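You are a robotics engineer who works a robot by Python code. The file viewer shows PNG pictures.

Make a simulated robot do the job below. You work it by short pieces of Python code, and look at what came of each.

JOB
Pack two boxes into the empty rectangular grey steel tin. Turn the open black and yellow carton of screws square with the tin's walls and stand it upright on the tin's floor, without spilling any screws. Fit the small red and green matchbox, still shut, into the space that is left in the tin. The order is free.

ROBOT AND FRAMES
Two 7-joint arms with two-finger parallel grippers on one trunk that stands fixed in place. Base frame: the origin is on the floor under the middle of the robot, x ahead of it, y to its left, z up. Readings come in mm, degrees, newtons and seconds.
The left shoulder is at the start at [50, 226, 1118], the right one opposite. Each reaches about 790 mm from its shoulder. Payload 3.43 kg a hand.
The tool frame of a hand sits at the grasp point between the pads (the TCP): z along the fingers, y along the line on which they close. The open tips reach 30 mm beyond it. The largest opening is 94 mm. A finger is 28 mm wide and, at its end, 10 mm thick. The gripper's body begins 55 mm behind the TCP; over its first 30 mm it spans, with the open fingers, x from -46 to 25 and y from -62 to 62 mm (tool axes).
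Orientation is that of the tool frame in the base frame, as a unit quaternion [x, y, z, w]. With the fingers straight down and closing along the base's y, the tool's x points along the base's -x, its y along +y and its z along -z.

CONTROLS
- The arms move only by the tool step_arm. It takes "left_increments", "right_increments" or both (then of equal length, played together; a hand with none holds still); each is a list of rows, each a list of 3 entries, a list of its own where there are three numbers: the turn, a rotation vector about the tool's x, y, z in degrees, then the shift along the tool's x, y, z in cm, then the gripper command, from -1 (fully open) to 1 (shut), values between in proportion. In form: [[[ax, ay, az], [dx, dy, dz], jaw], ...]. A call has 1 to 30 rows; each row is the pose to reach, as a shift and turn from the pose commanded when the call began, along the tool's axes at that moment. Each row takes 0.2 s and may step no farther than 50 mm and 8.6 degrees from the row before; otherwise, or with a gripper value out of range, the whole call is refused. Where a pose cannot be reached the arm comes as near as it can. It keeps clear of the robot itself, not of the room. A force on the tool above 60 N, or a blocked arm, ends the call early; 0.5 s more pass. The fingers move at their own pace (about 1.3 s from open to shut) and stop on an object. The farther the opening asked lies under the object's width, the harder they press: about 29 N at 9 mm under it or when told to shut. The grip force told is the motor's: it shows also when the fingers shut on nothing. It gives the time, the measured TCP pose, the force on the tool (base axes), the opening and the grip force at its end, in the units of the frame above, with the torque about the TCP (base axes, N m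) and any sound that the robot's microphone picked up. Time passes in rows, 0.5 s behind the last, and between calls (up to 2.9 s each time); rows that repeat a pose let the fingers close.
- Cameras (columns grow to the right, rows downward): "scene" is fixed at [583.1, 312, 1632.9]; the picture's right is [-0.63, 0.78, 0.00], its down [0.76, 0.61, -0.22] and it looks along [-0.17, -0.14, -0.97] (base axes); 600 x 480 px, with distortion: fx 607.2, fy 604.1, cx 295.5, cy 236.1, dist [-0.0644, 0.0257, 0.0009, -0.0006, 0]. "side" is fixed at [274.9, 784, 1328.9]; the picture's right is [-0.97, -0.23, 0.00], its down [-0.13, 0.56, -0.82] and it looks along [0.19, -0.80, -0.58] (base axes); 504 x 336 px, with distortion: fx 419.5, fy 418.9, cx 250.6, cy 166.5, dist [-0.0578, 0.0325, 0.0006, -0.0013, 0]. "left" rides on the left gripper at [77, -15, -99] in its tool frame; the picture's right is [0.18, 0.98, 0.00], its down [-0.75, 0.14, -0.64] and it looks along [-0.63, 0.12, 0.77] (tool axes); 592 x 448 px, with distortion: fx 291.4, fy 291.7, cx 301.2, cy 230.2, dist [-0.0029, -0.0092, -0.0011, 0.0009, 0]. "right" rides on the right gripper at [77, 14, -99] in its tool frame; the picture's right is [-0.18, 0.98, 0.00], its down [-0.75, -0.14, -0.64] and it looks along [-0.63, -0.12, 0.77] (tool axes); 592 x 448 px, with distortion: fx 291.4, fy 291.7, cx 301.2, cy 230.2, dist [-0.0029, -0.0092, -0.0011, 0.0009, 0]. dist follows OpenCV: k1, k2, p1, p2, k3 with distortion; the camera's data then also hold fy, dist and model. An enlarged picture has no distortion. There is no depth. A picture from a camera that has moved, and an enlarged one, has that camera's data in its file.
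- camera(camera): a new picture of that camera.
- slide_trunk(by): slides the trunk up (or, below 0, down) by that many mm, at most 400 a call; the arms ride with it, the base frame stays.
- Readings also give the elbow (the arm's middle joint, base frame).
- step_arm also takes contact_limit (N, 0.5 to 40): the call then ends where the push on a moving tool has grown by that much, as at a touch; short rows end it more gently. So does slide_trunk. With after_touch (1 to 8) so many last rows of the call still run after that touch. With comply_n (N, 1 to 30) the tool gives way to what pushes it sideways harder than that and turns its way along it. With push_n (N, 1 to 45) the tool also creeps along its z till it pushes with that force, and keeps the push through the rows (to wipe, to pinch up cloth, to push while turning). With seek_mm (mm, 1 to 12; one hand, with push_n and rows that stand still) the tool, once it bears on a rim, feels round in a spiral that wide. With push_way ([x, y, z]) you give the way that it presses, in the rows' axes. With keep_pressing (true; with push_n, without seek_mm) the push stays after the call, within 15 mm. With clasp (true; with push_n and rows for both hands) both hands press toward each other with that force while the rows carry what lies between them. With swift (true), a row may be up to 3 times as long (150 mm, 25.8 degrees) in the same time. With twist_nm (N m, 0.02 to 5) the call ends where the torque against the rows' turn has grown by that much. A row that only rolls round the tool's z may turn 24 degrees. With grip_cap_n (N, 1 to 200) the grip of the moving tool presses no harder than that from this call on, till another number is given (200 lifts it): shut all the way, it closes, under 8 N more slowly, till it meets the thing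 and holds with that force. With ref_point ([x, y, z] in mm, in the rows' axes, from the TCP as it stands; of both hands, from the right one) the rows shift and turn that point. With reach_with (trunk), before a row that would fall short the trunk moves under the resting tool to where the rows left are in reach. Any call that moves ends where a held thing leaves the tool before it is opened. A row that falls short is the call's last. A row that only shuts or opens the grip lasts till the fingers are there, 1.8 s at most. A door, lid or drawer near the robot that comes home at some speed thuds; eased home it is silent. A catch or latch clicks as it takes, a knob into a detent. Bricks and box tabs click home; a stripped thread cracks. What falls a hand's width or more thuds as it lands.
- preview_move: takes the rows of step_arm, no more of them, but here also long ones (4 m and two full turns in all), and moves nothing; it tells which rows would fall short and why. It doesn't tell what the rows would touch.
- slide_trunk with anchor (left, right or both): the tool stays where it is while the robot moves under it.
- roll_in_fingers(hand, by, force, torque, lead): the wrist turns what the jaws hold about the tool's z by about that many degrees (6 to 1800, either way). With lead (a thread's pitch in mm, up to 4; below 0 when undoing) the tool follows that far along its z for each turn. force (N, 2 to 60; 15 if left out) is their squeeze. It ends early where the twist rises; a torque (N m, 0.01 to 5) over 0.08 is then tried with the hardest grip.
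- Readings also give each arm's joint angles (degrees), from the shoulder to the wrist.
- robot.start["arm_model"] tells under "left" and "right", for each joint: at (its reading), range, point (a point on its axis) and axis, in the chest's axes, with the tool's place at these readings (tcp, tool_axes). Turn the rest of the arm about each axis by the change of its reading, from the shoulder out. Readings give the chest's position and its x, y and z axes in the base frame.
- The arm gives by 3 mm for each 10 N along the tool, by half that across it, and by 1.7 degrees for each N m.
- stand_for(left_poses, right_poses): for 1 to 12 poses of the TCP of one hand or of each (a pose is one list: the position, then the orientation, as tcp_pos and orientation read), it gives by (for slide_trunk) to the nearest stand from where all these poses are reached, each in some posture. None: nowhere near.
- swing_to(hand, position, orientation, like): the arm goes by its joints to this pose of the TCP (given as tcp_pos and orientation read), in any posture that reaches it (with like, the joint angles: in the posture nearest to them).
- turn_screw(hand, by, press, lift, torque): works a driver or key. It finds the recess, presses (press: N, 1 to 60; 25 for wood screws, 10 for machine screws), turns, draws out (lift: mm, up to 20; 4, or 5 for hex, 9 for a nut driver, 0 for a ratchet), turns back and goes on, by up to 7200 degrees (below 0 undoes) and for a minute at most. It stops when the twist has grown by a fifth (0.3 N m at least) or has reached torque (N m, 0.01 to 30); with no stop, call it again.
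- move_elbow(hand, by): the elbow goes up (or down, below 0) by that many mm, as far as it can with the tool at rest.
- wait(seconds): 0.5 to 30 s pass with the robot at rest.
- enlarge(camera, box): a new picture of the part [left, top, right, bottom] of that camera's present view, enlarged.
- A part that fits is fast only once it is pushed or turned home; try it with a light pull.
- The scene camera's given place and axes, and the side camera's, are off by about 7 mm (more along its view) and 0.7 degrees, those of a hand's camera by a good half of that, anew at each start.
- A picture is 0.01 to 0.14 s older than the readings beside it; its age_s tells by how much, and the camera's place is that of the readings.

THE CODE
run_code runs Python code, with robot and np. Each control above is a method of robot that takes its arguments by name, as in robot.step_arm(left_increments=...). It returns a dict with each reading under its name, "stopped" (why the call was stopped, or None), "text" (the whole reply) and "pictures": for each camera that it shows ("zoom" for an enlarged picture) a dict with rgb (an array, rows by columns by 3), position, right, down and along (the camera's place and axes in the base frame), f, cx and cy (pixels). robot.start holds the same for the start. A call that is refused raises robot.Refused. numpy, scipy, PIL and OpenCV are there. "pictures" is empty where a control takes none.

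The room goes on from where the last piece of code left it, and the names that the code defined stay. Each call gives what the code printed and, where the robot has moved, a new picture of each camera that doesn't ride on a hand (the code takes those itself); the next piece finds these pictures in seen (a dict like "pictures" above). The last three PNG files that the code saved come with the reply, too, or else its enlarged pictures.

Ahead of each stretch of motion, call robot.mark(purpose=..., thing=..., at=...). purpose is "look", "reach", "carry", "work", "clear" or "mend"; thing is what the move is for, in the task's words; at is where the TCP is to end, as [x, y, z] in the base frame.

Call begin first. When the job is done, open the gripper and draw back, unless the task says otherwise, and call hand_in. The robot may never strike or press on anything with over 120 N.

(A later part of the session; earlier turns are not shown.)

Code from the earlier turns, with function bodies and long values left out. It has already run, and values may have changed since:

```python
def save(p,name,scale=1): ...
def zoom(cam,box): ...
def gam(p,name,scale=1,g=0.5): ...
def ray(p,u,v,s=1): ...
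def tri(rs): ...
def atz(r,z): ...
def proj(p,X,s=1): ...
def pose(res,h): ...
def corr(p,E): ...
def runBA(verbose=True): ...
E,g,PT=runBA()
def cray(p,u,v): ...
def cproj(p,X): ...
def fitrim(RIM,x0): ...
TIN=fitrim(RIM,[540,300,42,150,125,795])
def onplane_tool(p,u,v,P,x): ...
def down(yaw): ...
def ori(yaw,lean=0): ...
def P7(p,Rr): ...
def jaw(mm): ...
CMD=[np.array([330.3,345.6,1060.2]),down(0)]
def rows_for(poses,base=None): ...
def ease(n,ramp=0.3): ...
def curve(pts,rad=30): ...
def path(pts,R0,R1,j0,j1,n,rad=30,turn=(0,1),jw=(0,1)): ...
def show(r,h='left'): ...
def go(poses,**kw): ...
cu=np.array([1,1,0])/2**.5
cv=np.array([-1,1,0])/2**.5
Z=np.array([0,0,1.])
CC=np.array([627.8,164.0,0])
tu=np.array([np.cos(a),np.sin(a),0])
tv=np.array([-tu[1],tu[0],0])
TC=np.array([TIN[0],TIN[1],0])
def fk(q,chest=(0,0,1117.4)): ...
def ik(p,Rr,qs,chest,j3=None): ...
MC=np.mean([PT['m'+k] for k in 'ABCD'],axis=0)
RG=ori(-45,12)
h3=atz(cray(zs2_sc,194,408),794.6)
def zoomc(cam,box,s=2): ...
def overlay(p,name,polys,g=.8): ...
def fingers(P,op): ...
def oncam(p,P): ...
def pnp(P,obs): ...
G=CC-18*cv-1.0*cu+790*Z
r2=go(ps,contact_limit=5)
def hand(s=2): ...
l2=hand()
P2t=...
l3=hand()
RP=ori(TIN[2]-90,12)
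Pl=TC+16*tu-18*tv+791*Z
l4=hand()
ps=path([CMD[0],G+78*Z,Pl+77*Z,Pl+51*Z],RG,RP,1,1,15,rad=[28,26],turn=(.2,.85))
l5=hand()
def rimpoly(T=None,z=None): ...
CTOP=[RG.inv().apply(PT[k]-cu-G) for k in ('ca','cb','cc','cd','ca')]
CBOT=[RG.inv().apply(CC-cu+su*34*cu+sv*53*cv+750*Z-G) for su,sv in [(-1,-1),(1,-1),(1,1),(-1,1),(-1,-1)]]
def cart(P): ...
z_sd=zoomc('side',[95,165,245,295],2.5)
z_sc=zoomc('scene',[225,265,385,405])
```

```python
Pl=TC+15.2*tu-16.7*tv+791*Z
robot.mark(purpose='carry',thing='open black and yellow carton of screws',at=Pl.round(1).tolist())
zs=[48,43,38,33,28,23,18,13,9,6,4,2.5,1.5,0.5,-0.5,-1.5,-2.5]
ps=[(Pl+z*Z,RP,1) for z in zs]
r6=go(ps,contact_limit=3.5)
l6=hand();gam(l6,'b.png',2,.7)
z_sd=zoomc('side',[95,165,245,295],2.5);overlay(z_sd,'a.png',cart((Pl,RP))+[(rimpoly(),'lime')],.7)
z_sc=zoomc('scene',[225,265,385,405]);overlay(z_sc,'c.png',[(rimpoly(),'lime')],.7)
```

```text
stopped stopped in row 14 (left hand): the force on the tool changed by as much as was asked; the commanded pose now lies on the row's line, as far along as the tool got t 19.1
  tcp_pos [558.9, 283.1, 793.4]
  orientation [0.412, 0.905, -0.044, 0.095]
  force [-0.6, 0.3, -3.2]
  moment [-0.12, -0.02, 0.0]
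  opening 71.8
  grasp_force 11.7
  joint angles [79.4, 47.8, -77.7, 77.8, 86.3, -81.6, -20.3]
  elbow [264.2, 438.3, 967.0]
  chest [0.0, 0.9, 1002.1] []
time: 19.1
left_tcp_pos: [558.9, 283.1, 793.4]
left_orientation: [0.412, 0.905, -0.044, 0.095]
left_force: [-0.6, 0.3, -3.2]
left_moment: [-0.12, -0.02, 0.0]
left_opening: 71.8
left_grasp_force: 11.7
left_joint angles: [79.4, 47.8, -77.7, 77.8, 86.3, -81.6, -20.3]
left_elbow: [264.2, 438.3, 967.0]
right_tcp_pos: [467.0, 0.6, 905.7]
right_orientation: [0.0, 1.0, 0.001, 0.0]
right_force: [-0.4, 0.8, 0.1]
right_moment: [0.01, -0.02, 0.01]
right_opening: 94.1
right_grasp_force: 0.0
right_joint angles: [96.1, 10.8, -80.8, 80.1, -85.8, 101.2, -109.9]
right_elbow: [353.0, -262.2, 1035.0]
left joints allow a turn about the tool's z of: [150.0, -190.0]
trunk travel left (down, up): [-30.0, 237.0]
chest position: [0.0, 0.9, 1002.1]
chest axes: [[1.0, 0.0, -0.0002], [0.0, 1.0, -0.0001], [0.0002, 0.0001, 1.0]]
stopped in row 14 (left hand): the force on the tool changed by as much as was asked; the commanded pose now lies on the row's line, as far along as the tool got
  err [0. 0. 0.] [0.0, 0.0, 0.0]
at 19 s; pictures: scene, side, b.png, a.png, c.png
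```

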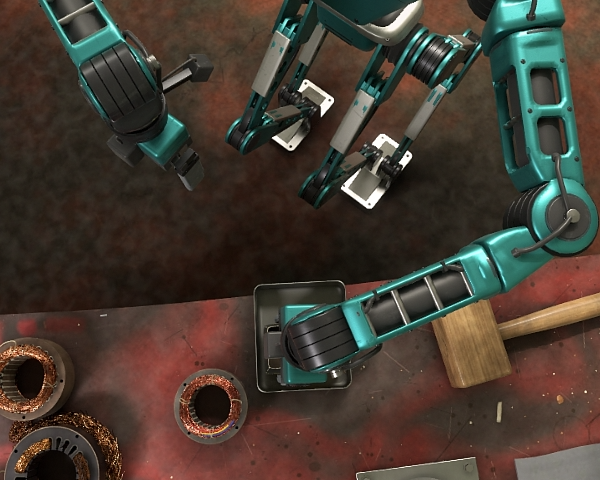

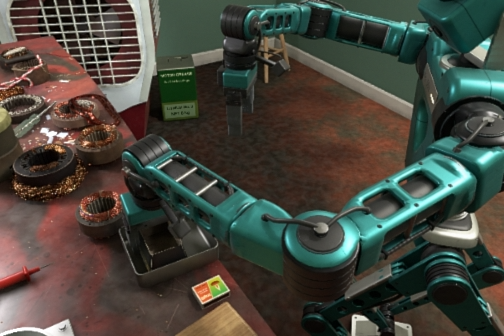

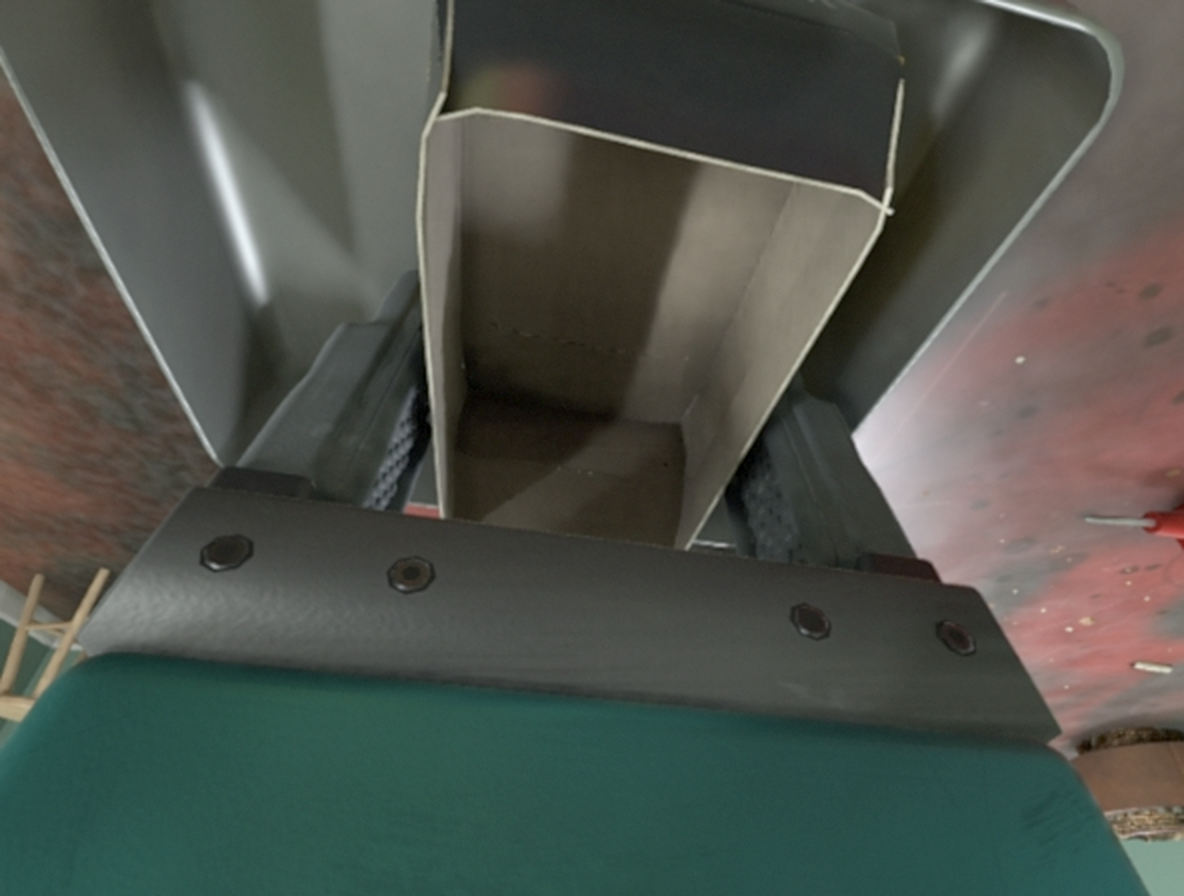

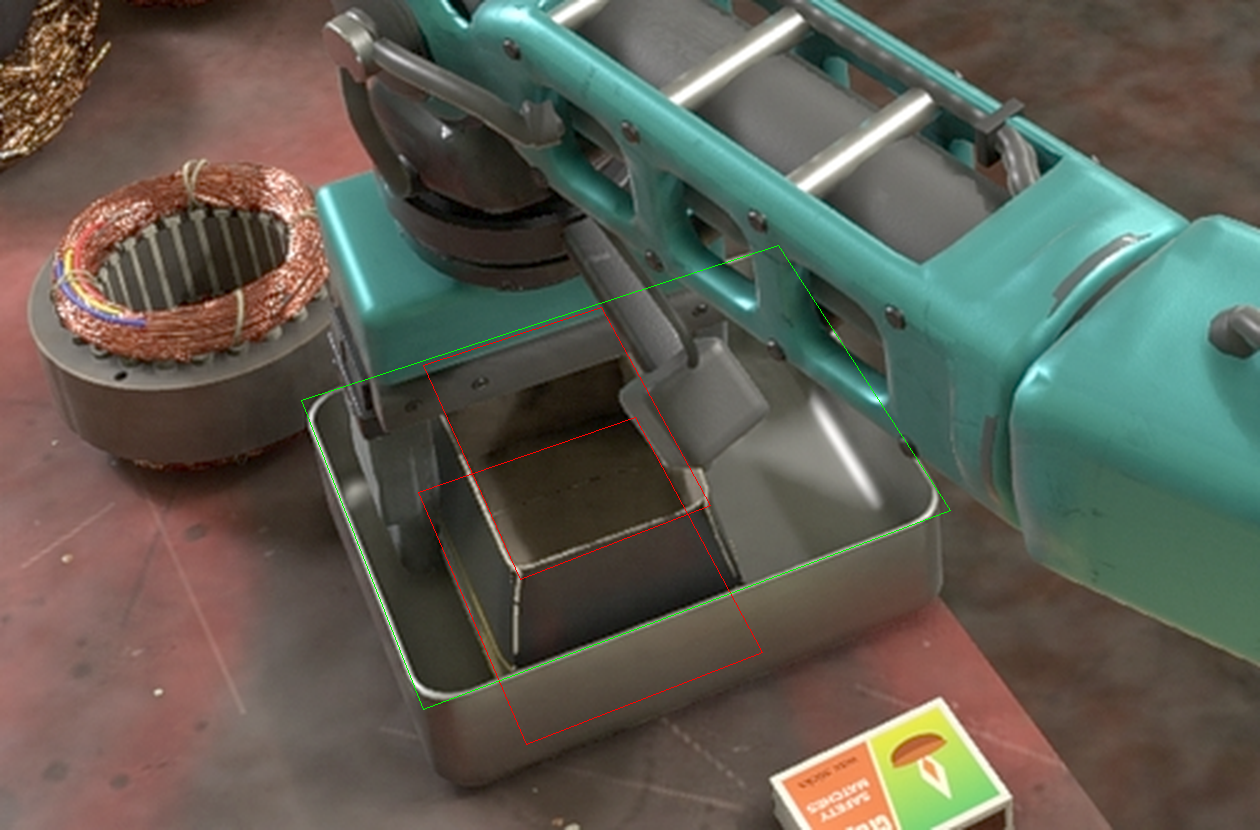

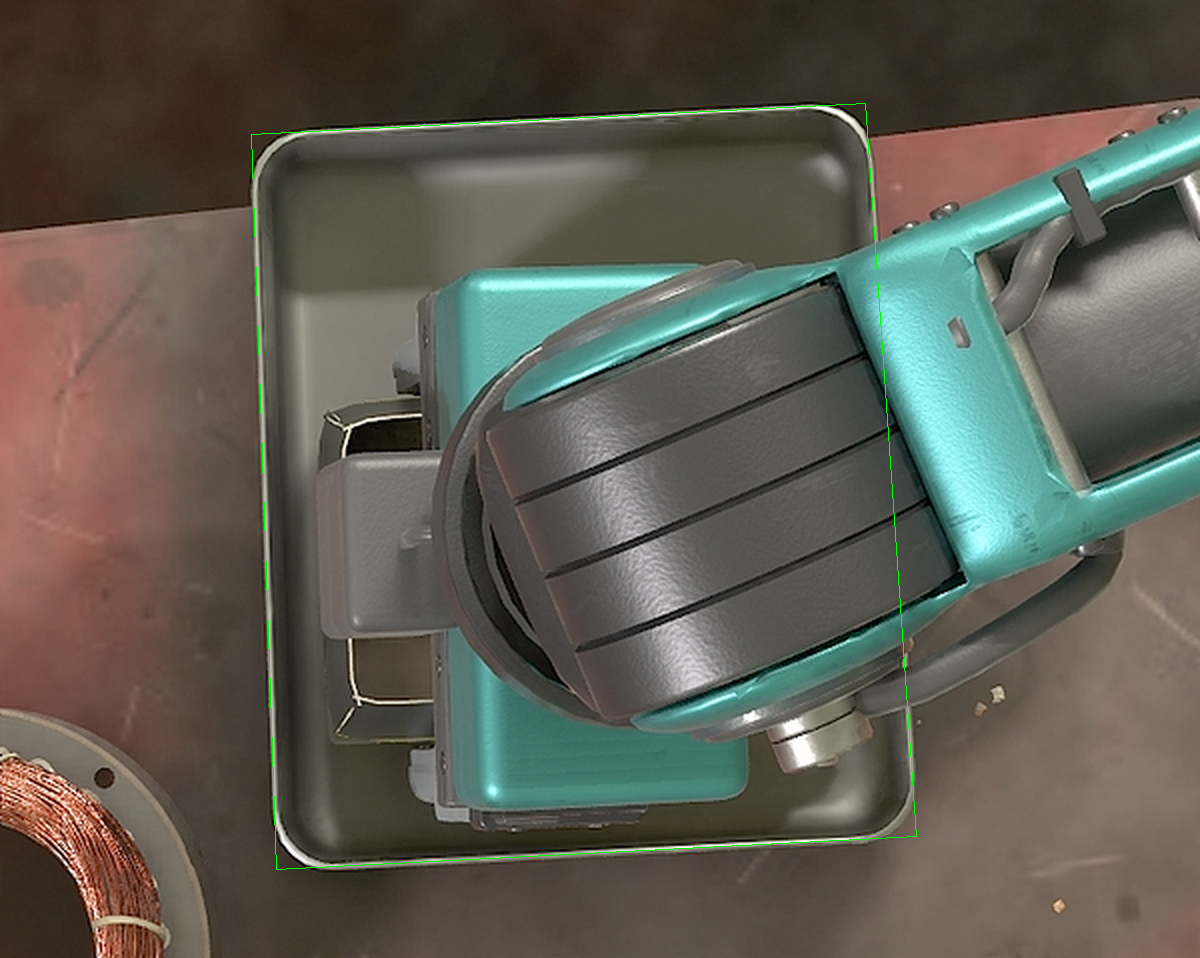

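```python
P6t=pnp(pose(r6,'left'),[(l6,PT['T1'],(1019,359),1.5),(l6,PT['probe'],(1086,519),2)]);print(P6t[0],(P6t[0]-TC)@tu,(P6t[0]-TC)@tv)
zl=oncam(l6,P6t)
for uv in [(1060,178),(900,381),(20,92),(200,432)]: X=atz(cray(zl,*uv),TIN[5]);print('rim rel. TCP',(X-P6t[0])@tu)
CMD[0]=Pl+2*Z;CMD[1]=RP
S=CMD[0]-0.7*Z
robot.mark(purpose='clear',thing='open black and yellow carton of screws',at=(S+66*Z).round(1).tolist())
jo=jaw(77.5)
ps=[(S,RP,1),(S,RP,jo)]+path([S,S+66*Z],RP,RP,jo,jo,7)
r7=go(ps)
z_sd=zoomc('side',[95,165,245,295],2.5);overlay(z_sd,'a.png',cart((S,RP))+[(rimpoly(),'lime')],.7)
l7=hand();gam(l7,'b.png',2,.7)
```

```text
pnp [-0.03, 0.08, -0.57, -0.0, 0.07, -0.1] [ 0.3 -0.  -0.5 -0.1 -0.   0.  -0.3 -0.   0.2 -0.3]
[558.9 283.2 792.8] 16.84085043887109 -18.678181713900468
rim rel. TCP 57.30318966756937
rim rel. TCP 57.95605180061476
rim rel. TCP -88.23421800963271
rim rel. TCP -88.03889969258366
stopped None t 21.5
  tcp_pos [559.4, 282.0, 858.1]
  orientation [0.412, 0.905, -0.043, 0.095]
  force [0.0, 0.6, -0.7]
  moment [-0.02, 0.0, 0.01]
  opening 77.1
  grasp_force 0.2
  joint angles [85.3, 47.2, -74.6, 77.3, 88.3, -89.7, -19.6]
  elbow [272.3, 435.4, 988.1]
  chest [-0.1, 0.8, 1002.1] []
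  err [ 3.1 -1.6 -0.2] [0.04, -0.0, 0.16]
at 22 s; pictures: scene, side, a.png, b.png
```

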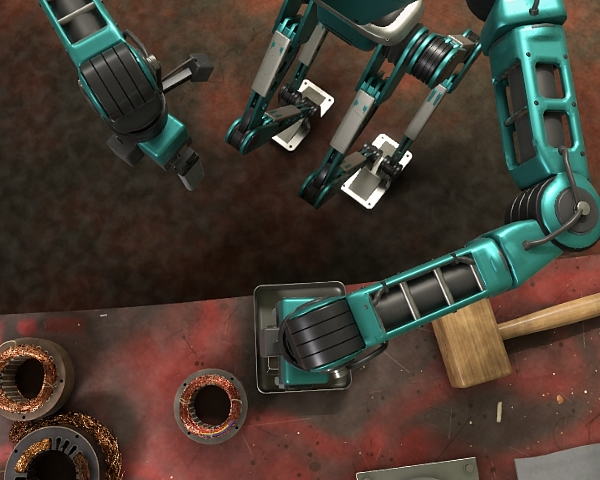

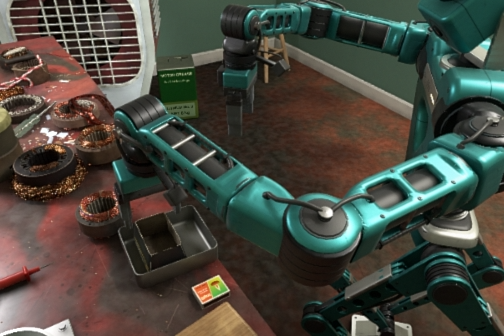

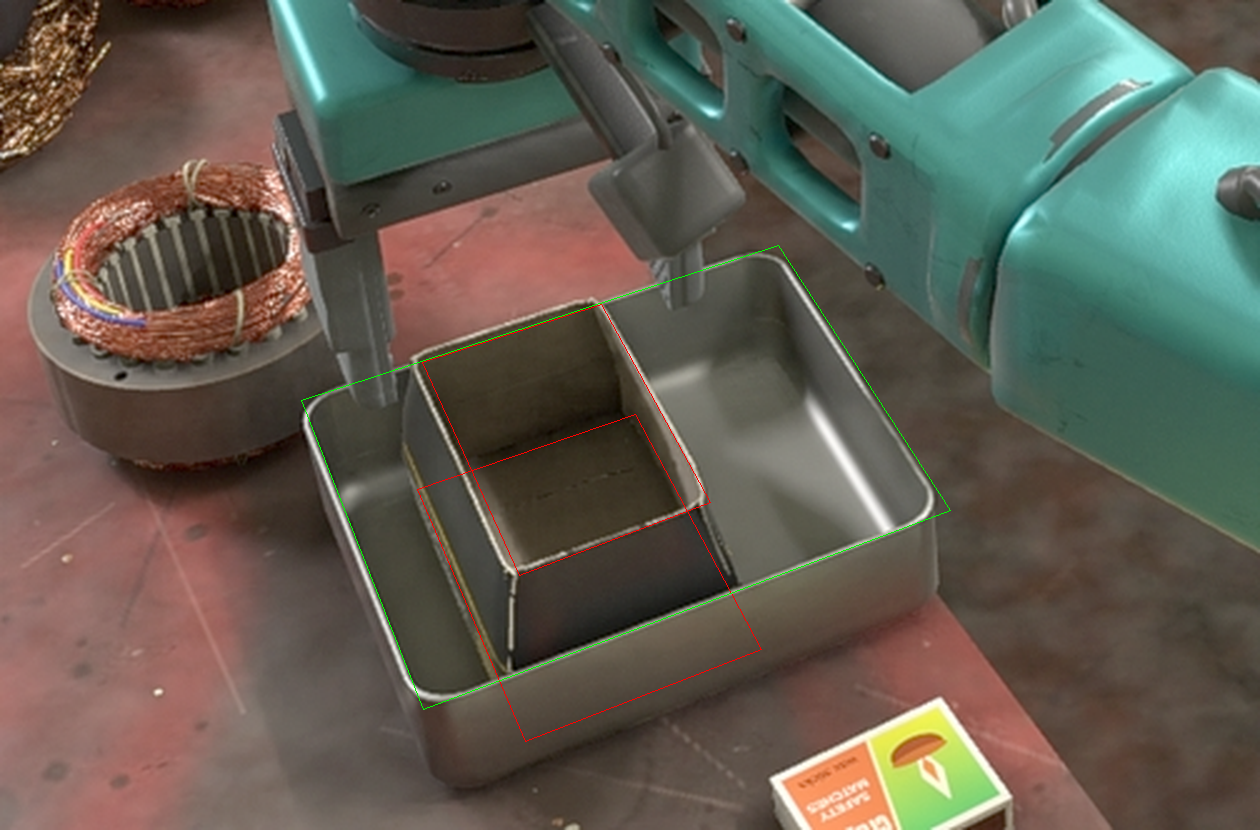

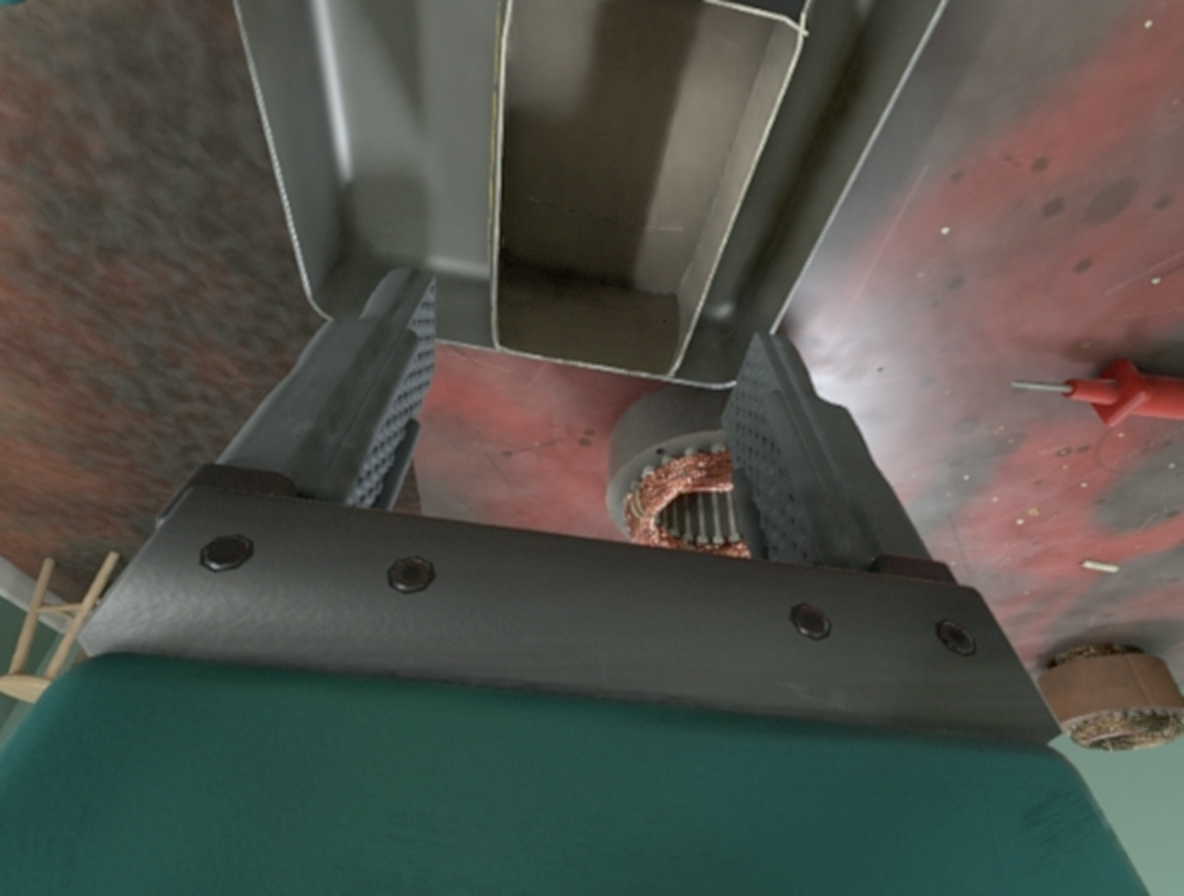

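```python
P7t=pnp(pose(r7,'left'),[(l7,PT['T1'],(945,231),1.5),(l7,PT['probe'],(1012,384),2),(l7,PT['T3'],(1148,24),2),(l7,PT['T16'],(1155,281),2)]);print(P7t[0])
CMD[0]=P7t[0].copy()
d=(PT['mD']-PT['mA'])+(PT['mC']-PT['mB']);myaw=np.degrees(np.arctan2(d[1],d[0]));print(myaw)
RM=ori(myaw-90);GM=np.array([MC[0],MC[1],783.5])
robot.mark(purpose='reach',thing='small red and green matchbox',at=GM.round(1).tolist())
ps=path([CMD[0],[GM[0],GM[1],860],GM+34*Z],RP,RM,jo,jaw(64),10,rad=40,turn=(0,.9),jw=(.1,.7))
print(robot.preview_move(left_increments=rows_for(ps))['text'])
r8=go(ps)
l8=hand();gam(l8,'b.png',2,.8)
MBP=[PT['m'+k] for k in 'ABCDA']
z_sd=zoomc('side',[150,215,280,320],2.5);overlay(z_sd,'a.png',fingers(CMD,64)+[(MBP,'red')],.7)
z_sc=zoomc('scene',[225,265,385,405]);overlay(z_sc,'c.png',[(rimpoly(),'lime')],.7)
```

```text
pnp [-23.73, 1.79, 25.93, 2.17, 2.26, -2.33] [ -7.    9.4  -3.2  -3.   18.4  -7.8 -13.8   0.1 -11.9   0.9  13.    7.2
   7.5  -7.8]
[535.7 283.8 884. ]
44.92386169894871
every row is in reach
stopped None t 23.8
  tcp_pos [452.7, 360.0, 793.6]
  orientation [0.386, 0.923, 0.0, 0.003]
  force [-0.8, 0.7, 6.3]
  moment [-0.07, 0.16, 0.01]
  opening 65.0
  grasp_force 0.1
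  joint angles [79.9, 65.9, -80.1, 97.3, 85.9, -90.9, -14.3]
  elbow [190.8, 491.2, 978.1]
  chest [-1.3, 1.1, 1000.5] []
  err [ 21.2  -1.1 -23.9] [-0.13, -0.32, -0.31]
at 24 s; pictures: scene, side, b.png, a.png, c.png
```

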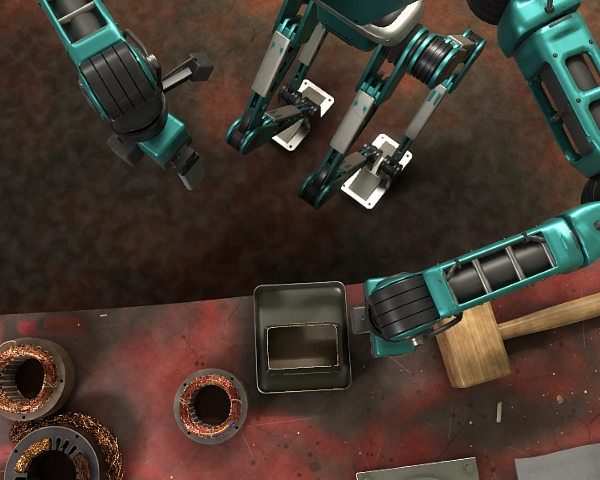

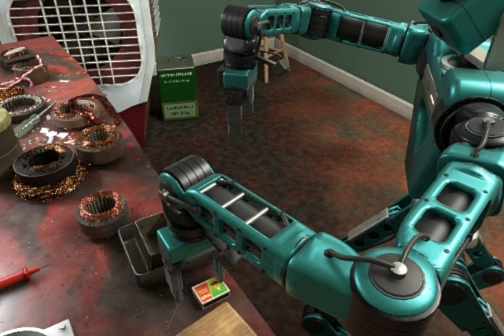

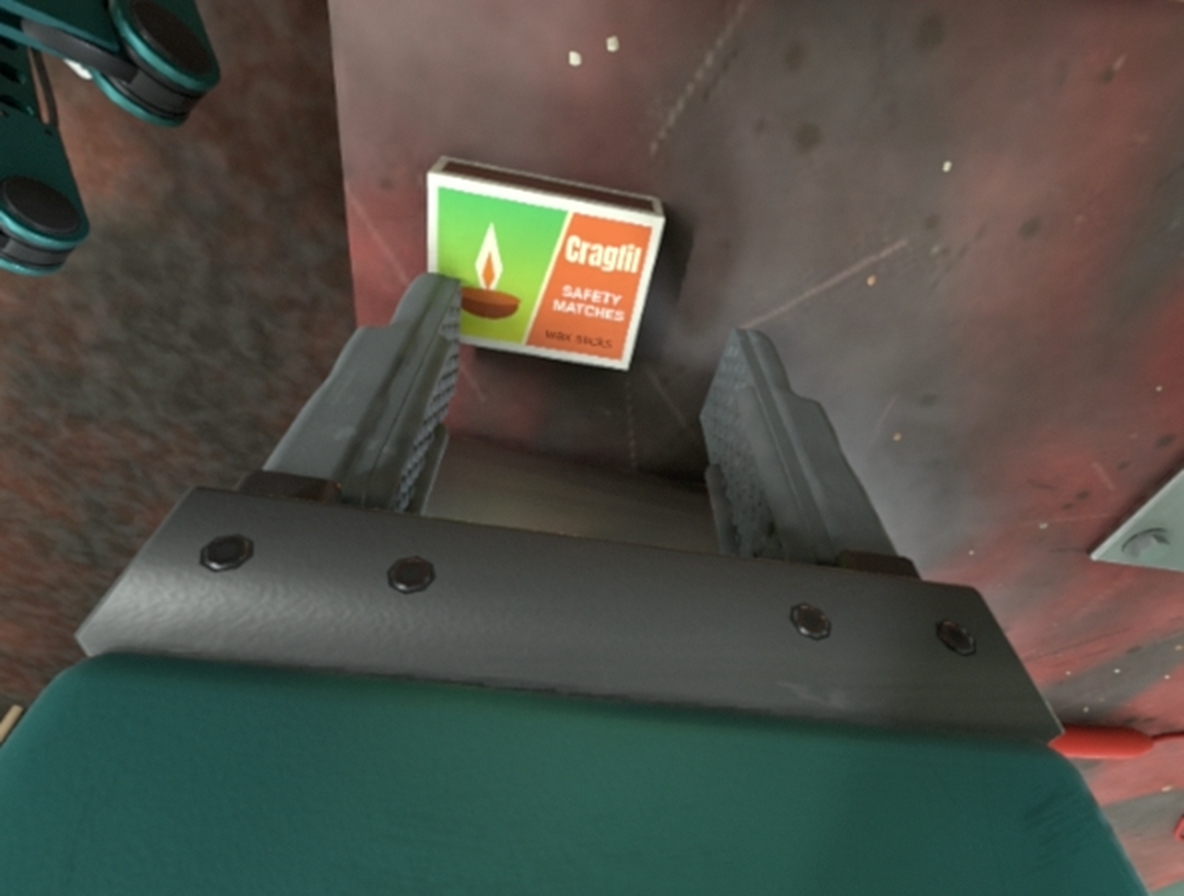

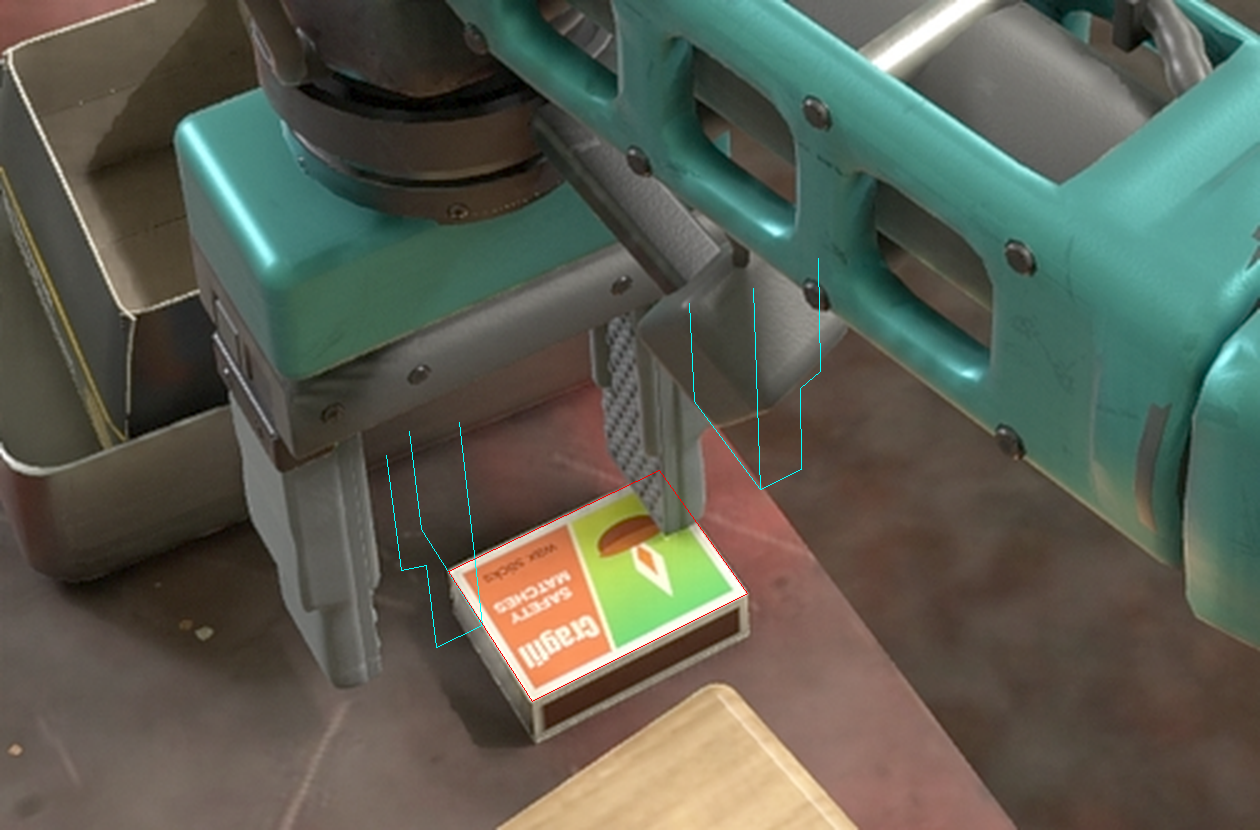

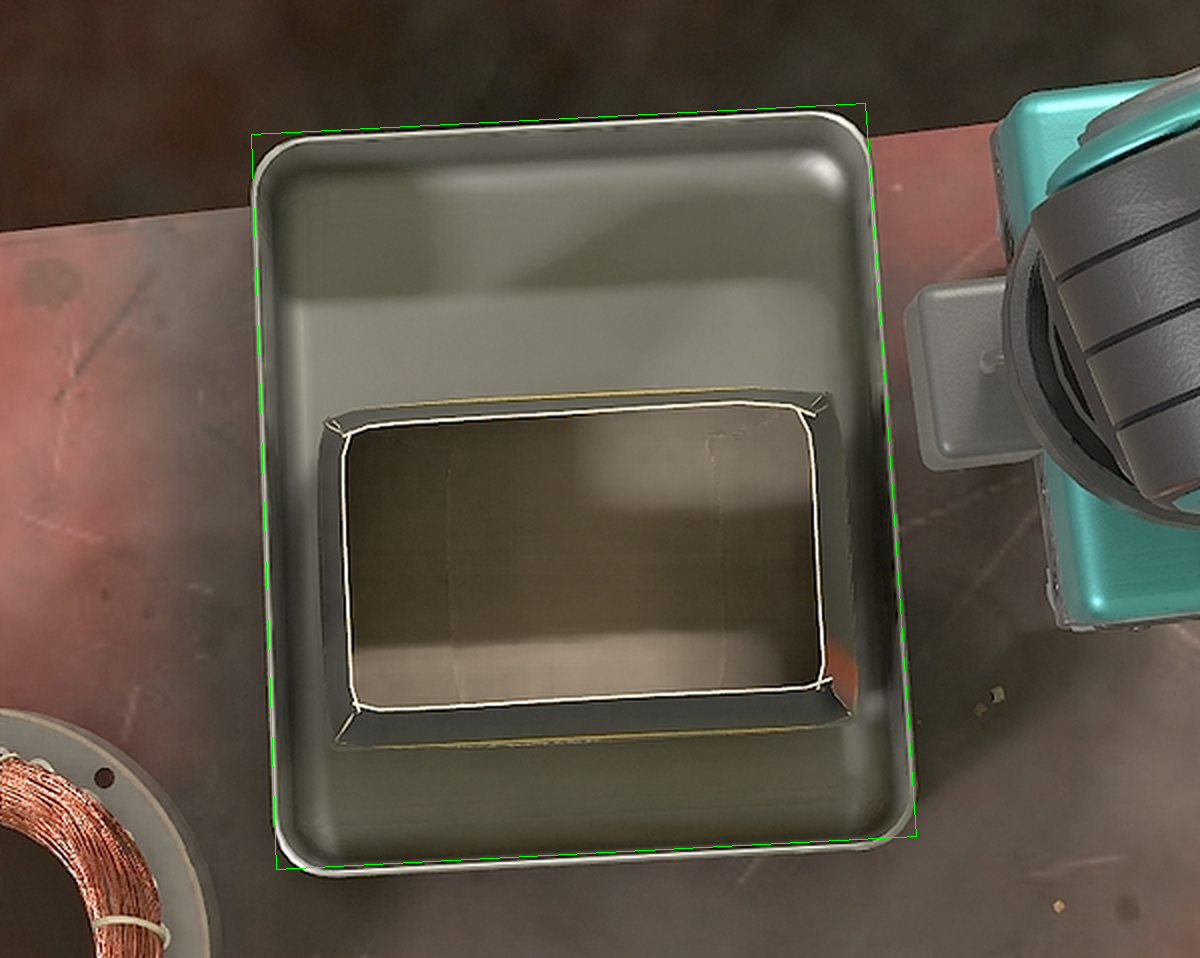

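```python
P8t=pnp(pose(r8,'left'),[(l8,PT['T8'],(574,58),1.5),(l8,PT['T9'],(612,44),1.5),(l8,PT['T7'],(947,166),1.5),(l8,PT['T6'],(871,281),1.5),(l8,PT['T5'],(897,437),1.5),(l8,PT['mB'],(427,172),2),(l8,PT['mC'],(665,218),2),(l8,PT['mD'],(628,369),2),(l8,PT['plate'],(1091,556),2)]);print(P8t[0])
zl=oncam(l8,P8t)
for k,uv in (('mB',(427,172)),('mC',(665,218)),('mD',(628,369))): print(k,atz(cray(zl,*uv),764.2),PT[k])
def tf(X): return np.array([(X-TC)@tu,(X-TC)@tv])
for uv in [(320,138),(560,124),(800,112),(350,876),(850,851)]: print('rim',tf(atz(cray(z_sc,*uv),TIN[5])))
for uv in [(400,404),(570,395),(740,387),(420,745),(600,738),(760,730),(320,500),(855,600)]: print('carton',tf(atz(cray(z_sc,*uv),772)))
for uv in [(346,434),(801,409),(821,686),(358,708)]: print('top',tf(atz(cray(z_sc,*uv),806)))
zl7=oncam(l7,pose(r7,'left'))
for uv in [(497,347),(803,33),(675,374)]: print('top before',tf(atz(cray(zl7,*uv),806)))
print('commanded now',np.array([558.9,282.8,858.3])+(GM+34*Z-P7t[0]))
```

```text
pnp [1.17, 0.05, 1.87, 0.07, 0.0, -0.06] [ 0.2  0.1  0.1 -0.8 -0.1  0.4  0.2 -0.   0.3 -0.2  0.2  0.6 -0.5  0.
 -0.4  0.3 -0.2  0.1  0.6  0.   0.9  0.2  0.  -0.2]
[453.9 360.1 795.5]
mB [399.8 357.1 764.2] [400.  357.  764.3]
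mC [435.8 392.8 764.2] [435.6 392.6 764.4]
mD [463.  365.6 764.2] [463.  365.3 764.1]
rim [-72.5 -49.6]
rim [-72.9   0.3]
rim [-72.9  50.2]
rim [ 75.9 -49.3]
rim [76.1 50.5]
carton [-18.4 -36. ]
carton [-18.4  -0.4]
carton [-18.3  35.1]
carton [ 51.1 -34.8]
carton [51.6  2.1]
carton [51.6 34.9]
carton [  0.6 -53.4]
carton [26.5 56.1]
top [-10.1 -45.8]
top [-10.5  45.4]
top [43.8 45.8]
top [ 43.5 -45.6]
top before [ -9.3 -48.4]
top before [44.6 43.1]
top before [ 45.8 -47.3]
commanded now [454.7 360.1 791.8]
at 24 s; pictures: none, as the robot has not moved
```

```python
CMD[0]=np.array([454.3,360.1,792.3])
robot.mark(purpose='mend',thing='small red and green matchbox',at=[round(GM[0],1),round(GM[1],1),801.0])
j64=jaw(64)
ps=path([CMD[0],CMD[0]+13*Z,[GM[0],GM[1],805],[GM[0],GM[1],801]],RM,RM,j64,j64,6,rad=[6,4])
r9=go(ps)
l9=hand();overlay(oncam(l9,CMD),'b.png',[(MBP,'red')])
z_sd=zoomc('side',[150,215,280,320],2.5);overlay(z_sd,'a.png',fingers(CMD,65)+[(MBP,'red')],.7)
```

```text
stopped None t 25.3
  tcp_pos [431.1, 361.3, 800.8]
  orientation [0.386, 0.923, 0.001, 0.002]
  force [-0.1, 0.3, 0.6]
  moment [-0.01, 0.01, 0.04]
  opening 65.1
  grasp_force 0.0
  joint angles [79.6, 69.8, -79.2, 103.1, 86.6, -91.5, -12.4]
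  elbow [171.5, 506.1, 982.0]
  chest [-1.0, 1.3, 1000.3] []
  err [-0.4  0.2 -0.2] [0.02, -0.26, -0.31]
at 25 s; pictures: scene, side, b.png, a.png
```

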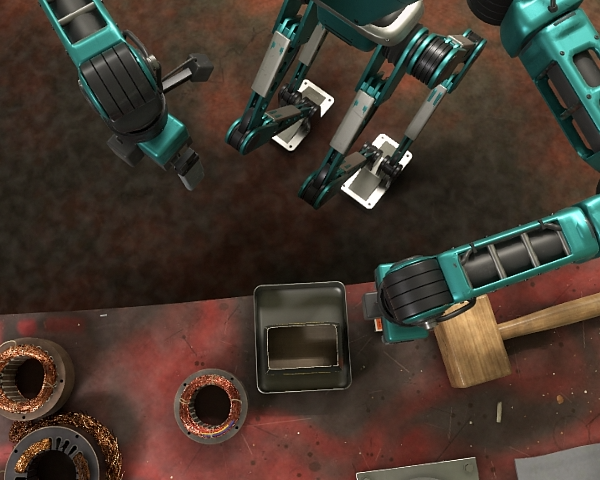

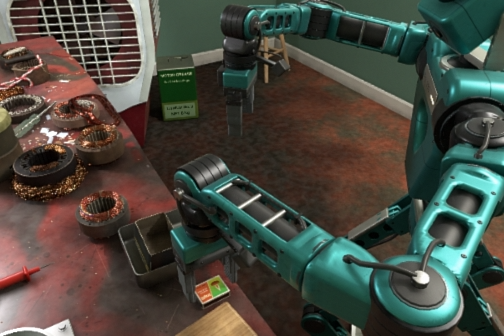

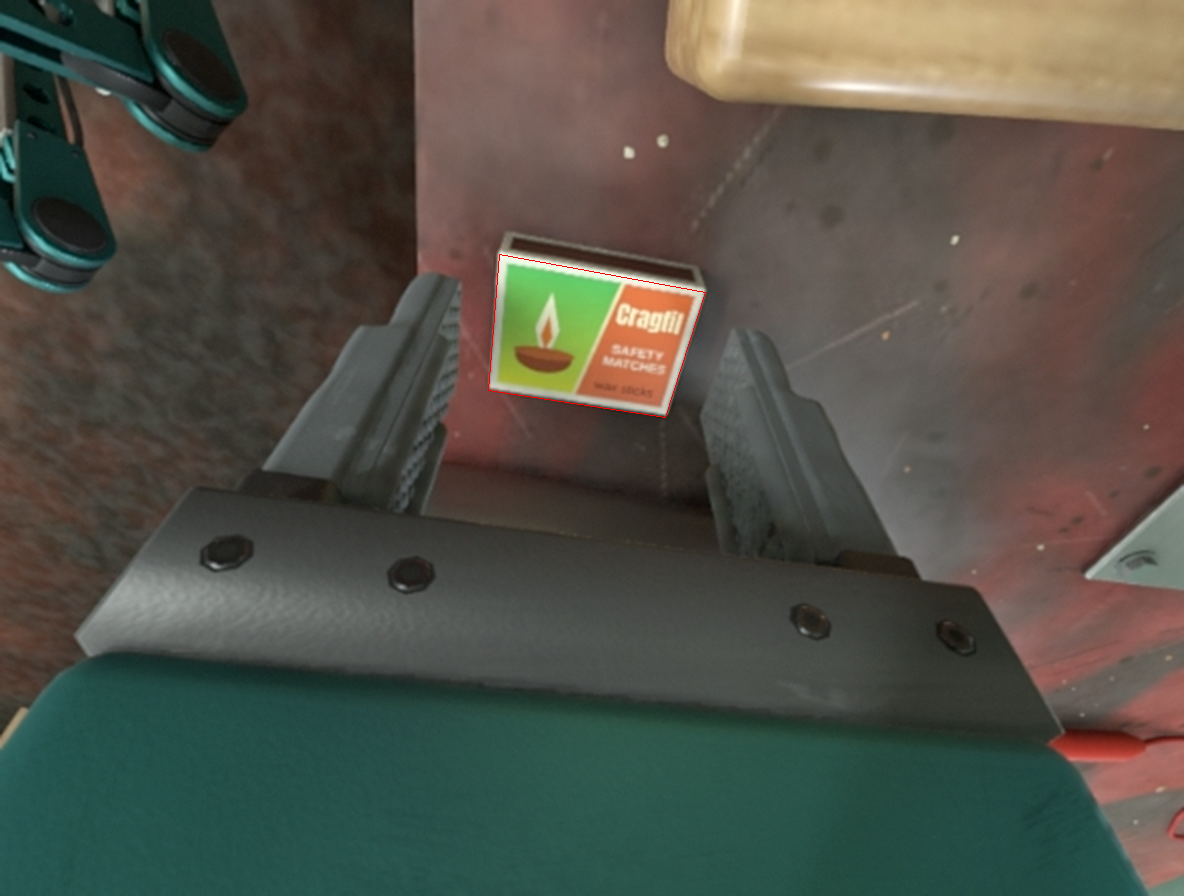

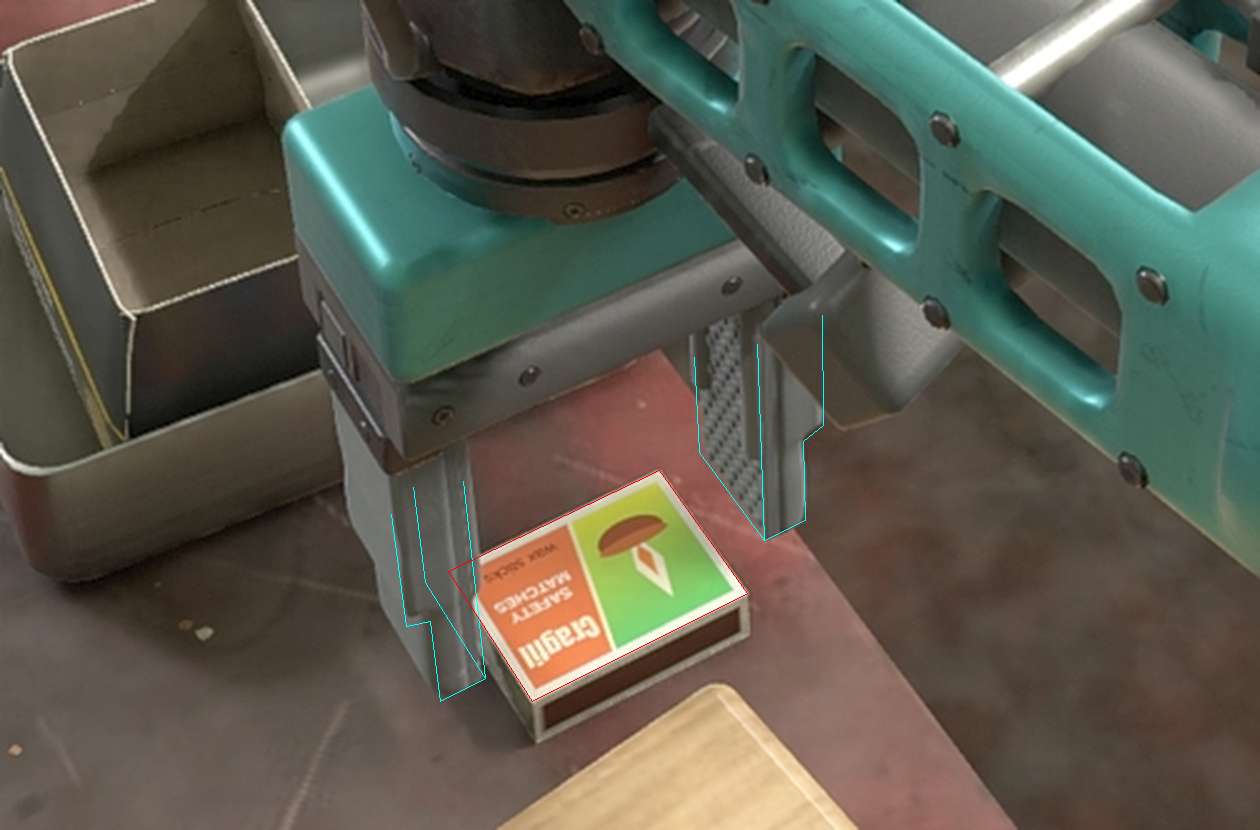

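```python
GM[2]=784.5
robot.mark(purpose='reach',thing='small red and green matchbox',at=GM.round(1).tolist())
ps=path([CMD[0],GM],RM,RM,j64,jaw(59),4)+[(GM,RM,1.0)]
r10=go(ps,grip_cap_n=6)
l10=hand();overlay(oncam(l10,CMD),'b.png',[(MBP,'red')])
z_sd=zoomc('side',[165,245,265,320],2.5);overlay(z_sd,'a.png',[],.7)
```

```text
stopped None t 27.8
  tcp_pos [429.0, 360.8, 783.3]
  orientation [0.386, 0.923, 0.001, 0.002]
  force [0.5, 0.0, 0.7]
  moment [0.01, 0.02, 0.0]
  opening 50.7
  grasp_force 5.6
  joint angles [77.7, 69.6, -79.9, 102.9, 85.4, -89.3, -12.5]
  elbow [172.4, 504.1, 978.4]
  chest [-1.0, 1.3, 1000.3] []
  err [-2.5 -0.3 -1.2] [0.02, -0.26, -0.31]
at 28 s; pictures: scene, side, b.png, a.png
```

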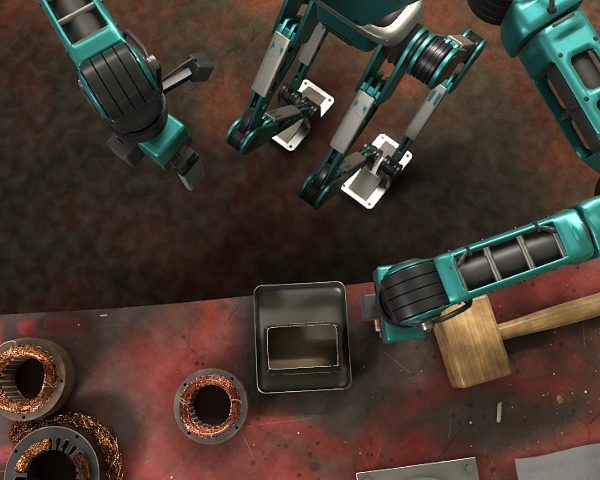

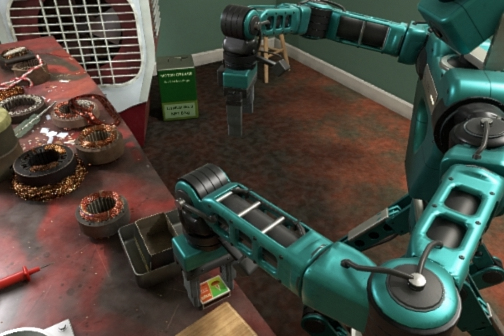

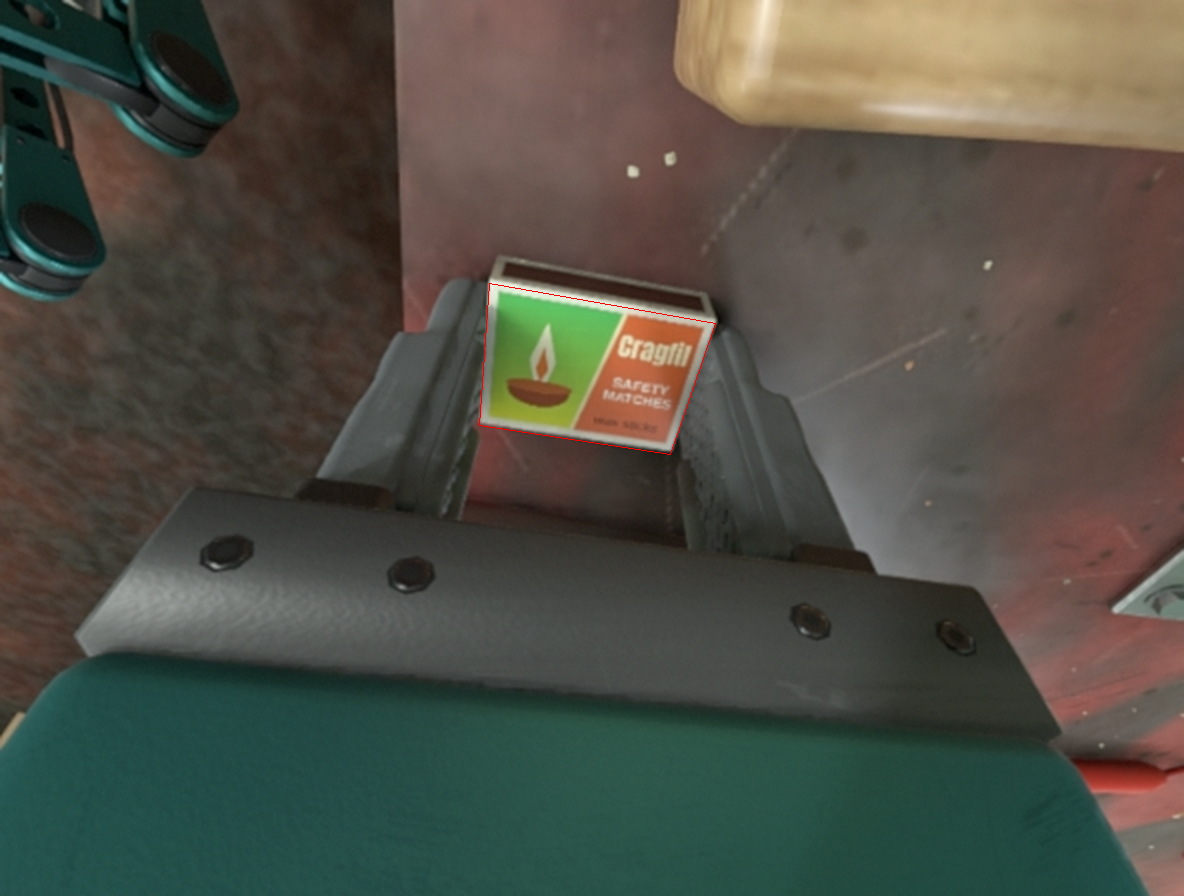

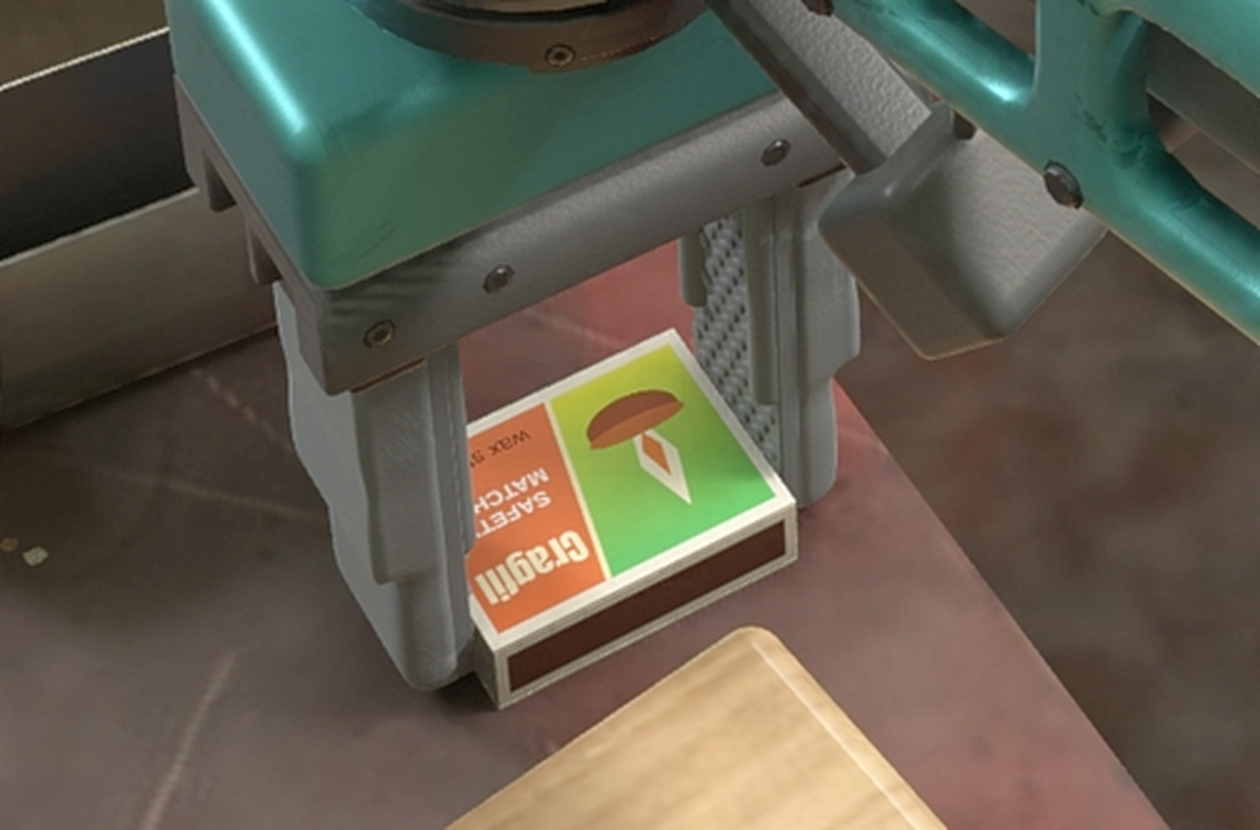

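```python
PM=TC-44.8*tu+787*Z;RM2=ori(TIN[2])
robot.mark(purpose='carry',thing='small red and green matchbox',at=PM.round(1).tolist())
ps=path([CMD[0],[GM[0],GM[1],852],[PM[0],PM[1],852],[PM[0],PM[1],833]],RM,RM2,1,1,20,rad=[32,19],turn=(.1,.88))
pv=robot.preview_move(left_increments=rows_for(ps))['text'];print(pv)
assert 'every row' in pv and np.linalg.norm(CMD[0]-r10['left_tcp_pos'])<5
r11=go(ps)
MT=[RM.inv().apply(X-GM) for X in MBP]
def mbox(P): return [([P[0]+P[1].apply(x) for x in MT],'red')]
TIN2=TIN.copy();TIN2[:2]+=1.6*tu[:2]
l11=hand();overlay(oncam(l11,CMD),'b.png',mbox(CMD)+[(mbox((PM,RM2))[0][0],'cyan'),(rimpoly(TIN2),'lime')])
z_sd=zoomc('side',[95,165,245,295],2.5);overlay(z_sd,'a.png',mbox(CMD)+fingers(CMD,50.7)+[(rimpoly(TIN2),'lime')],.7)
```

```text
every row is in reach
stopped None t 32.3
  tcp_pos [499.6, 256.3, 831.5]
  orientation [-0.347, 0.938, -0.003, -0.001]
  force [0.6, 0.0, 0.1]
  moment [-0.01, -0.01, 0.03]
  opening 50.7
  grasp_force 6.0
  joint angles [84.4, 47.5, -78.3, 89.8, 86.4, -97.5, 82.5]
  elbow [269.1, 435.7, 985.7]
  chest [0.4, -0.4, 1001.2] []
  err [-0.4 -0.7 -1.5] [-0.36, -0.01, -0.28]
at 32 s; pictures: scene, side, b.png, a.png
```

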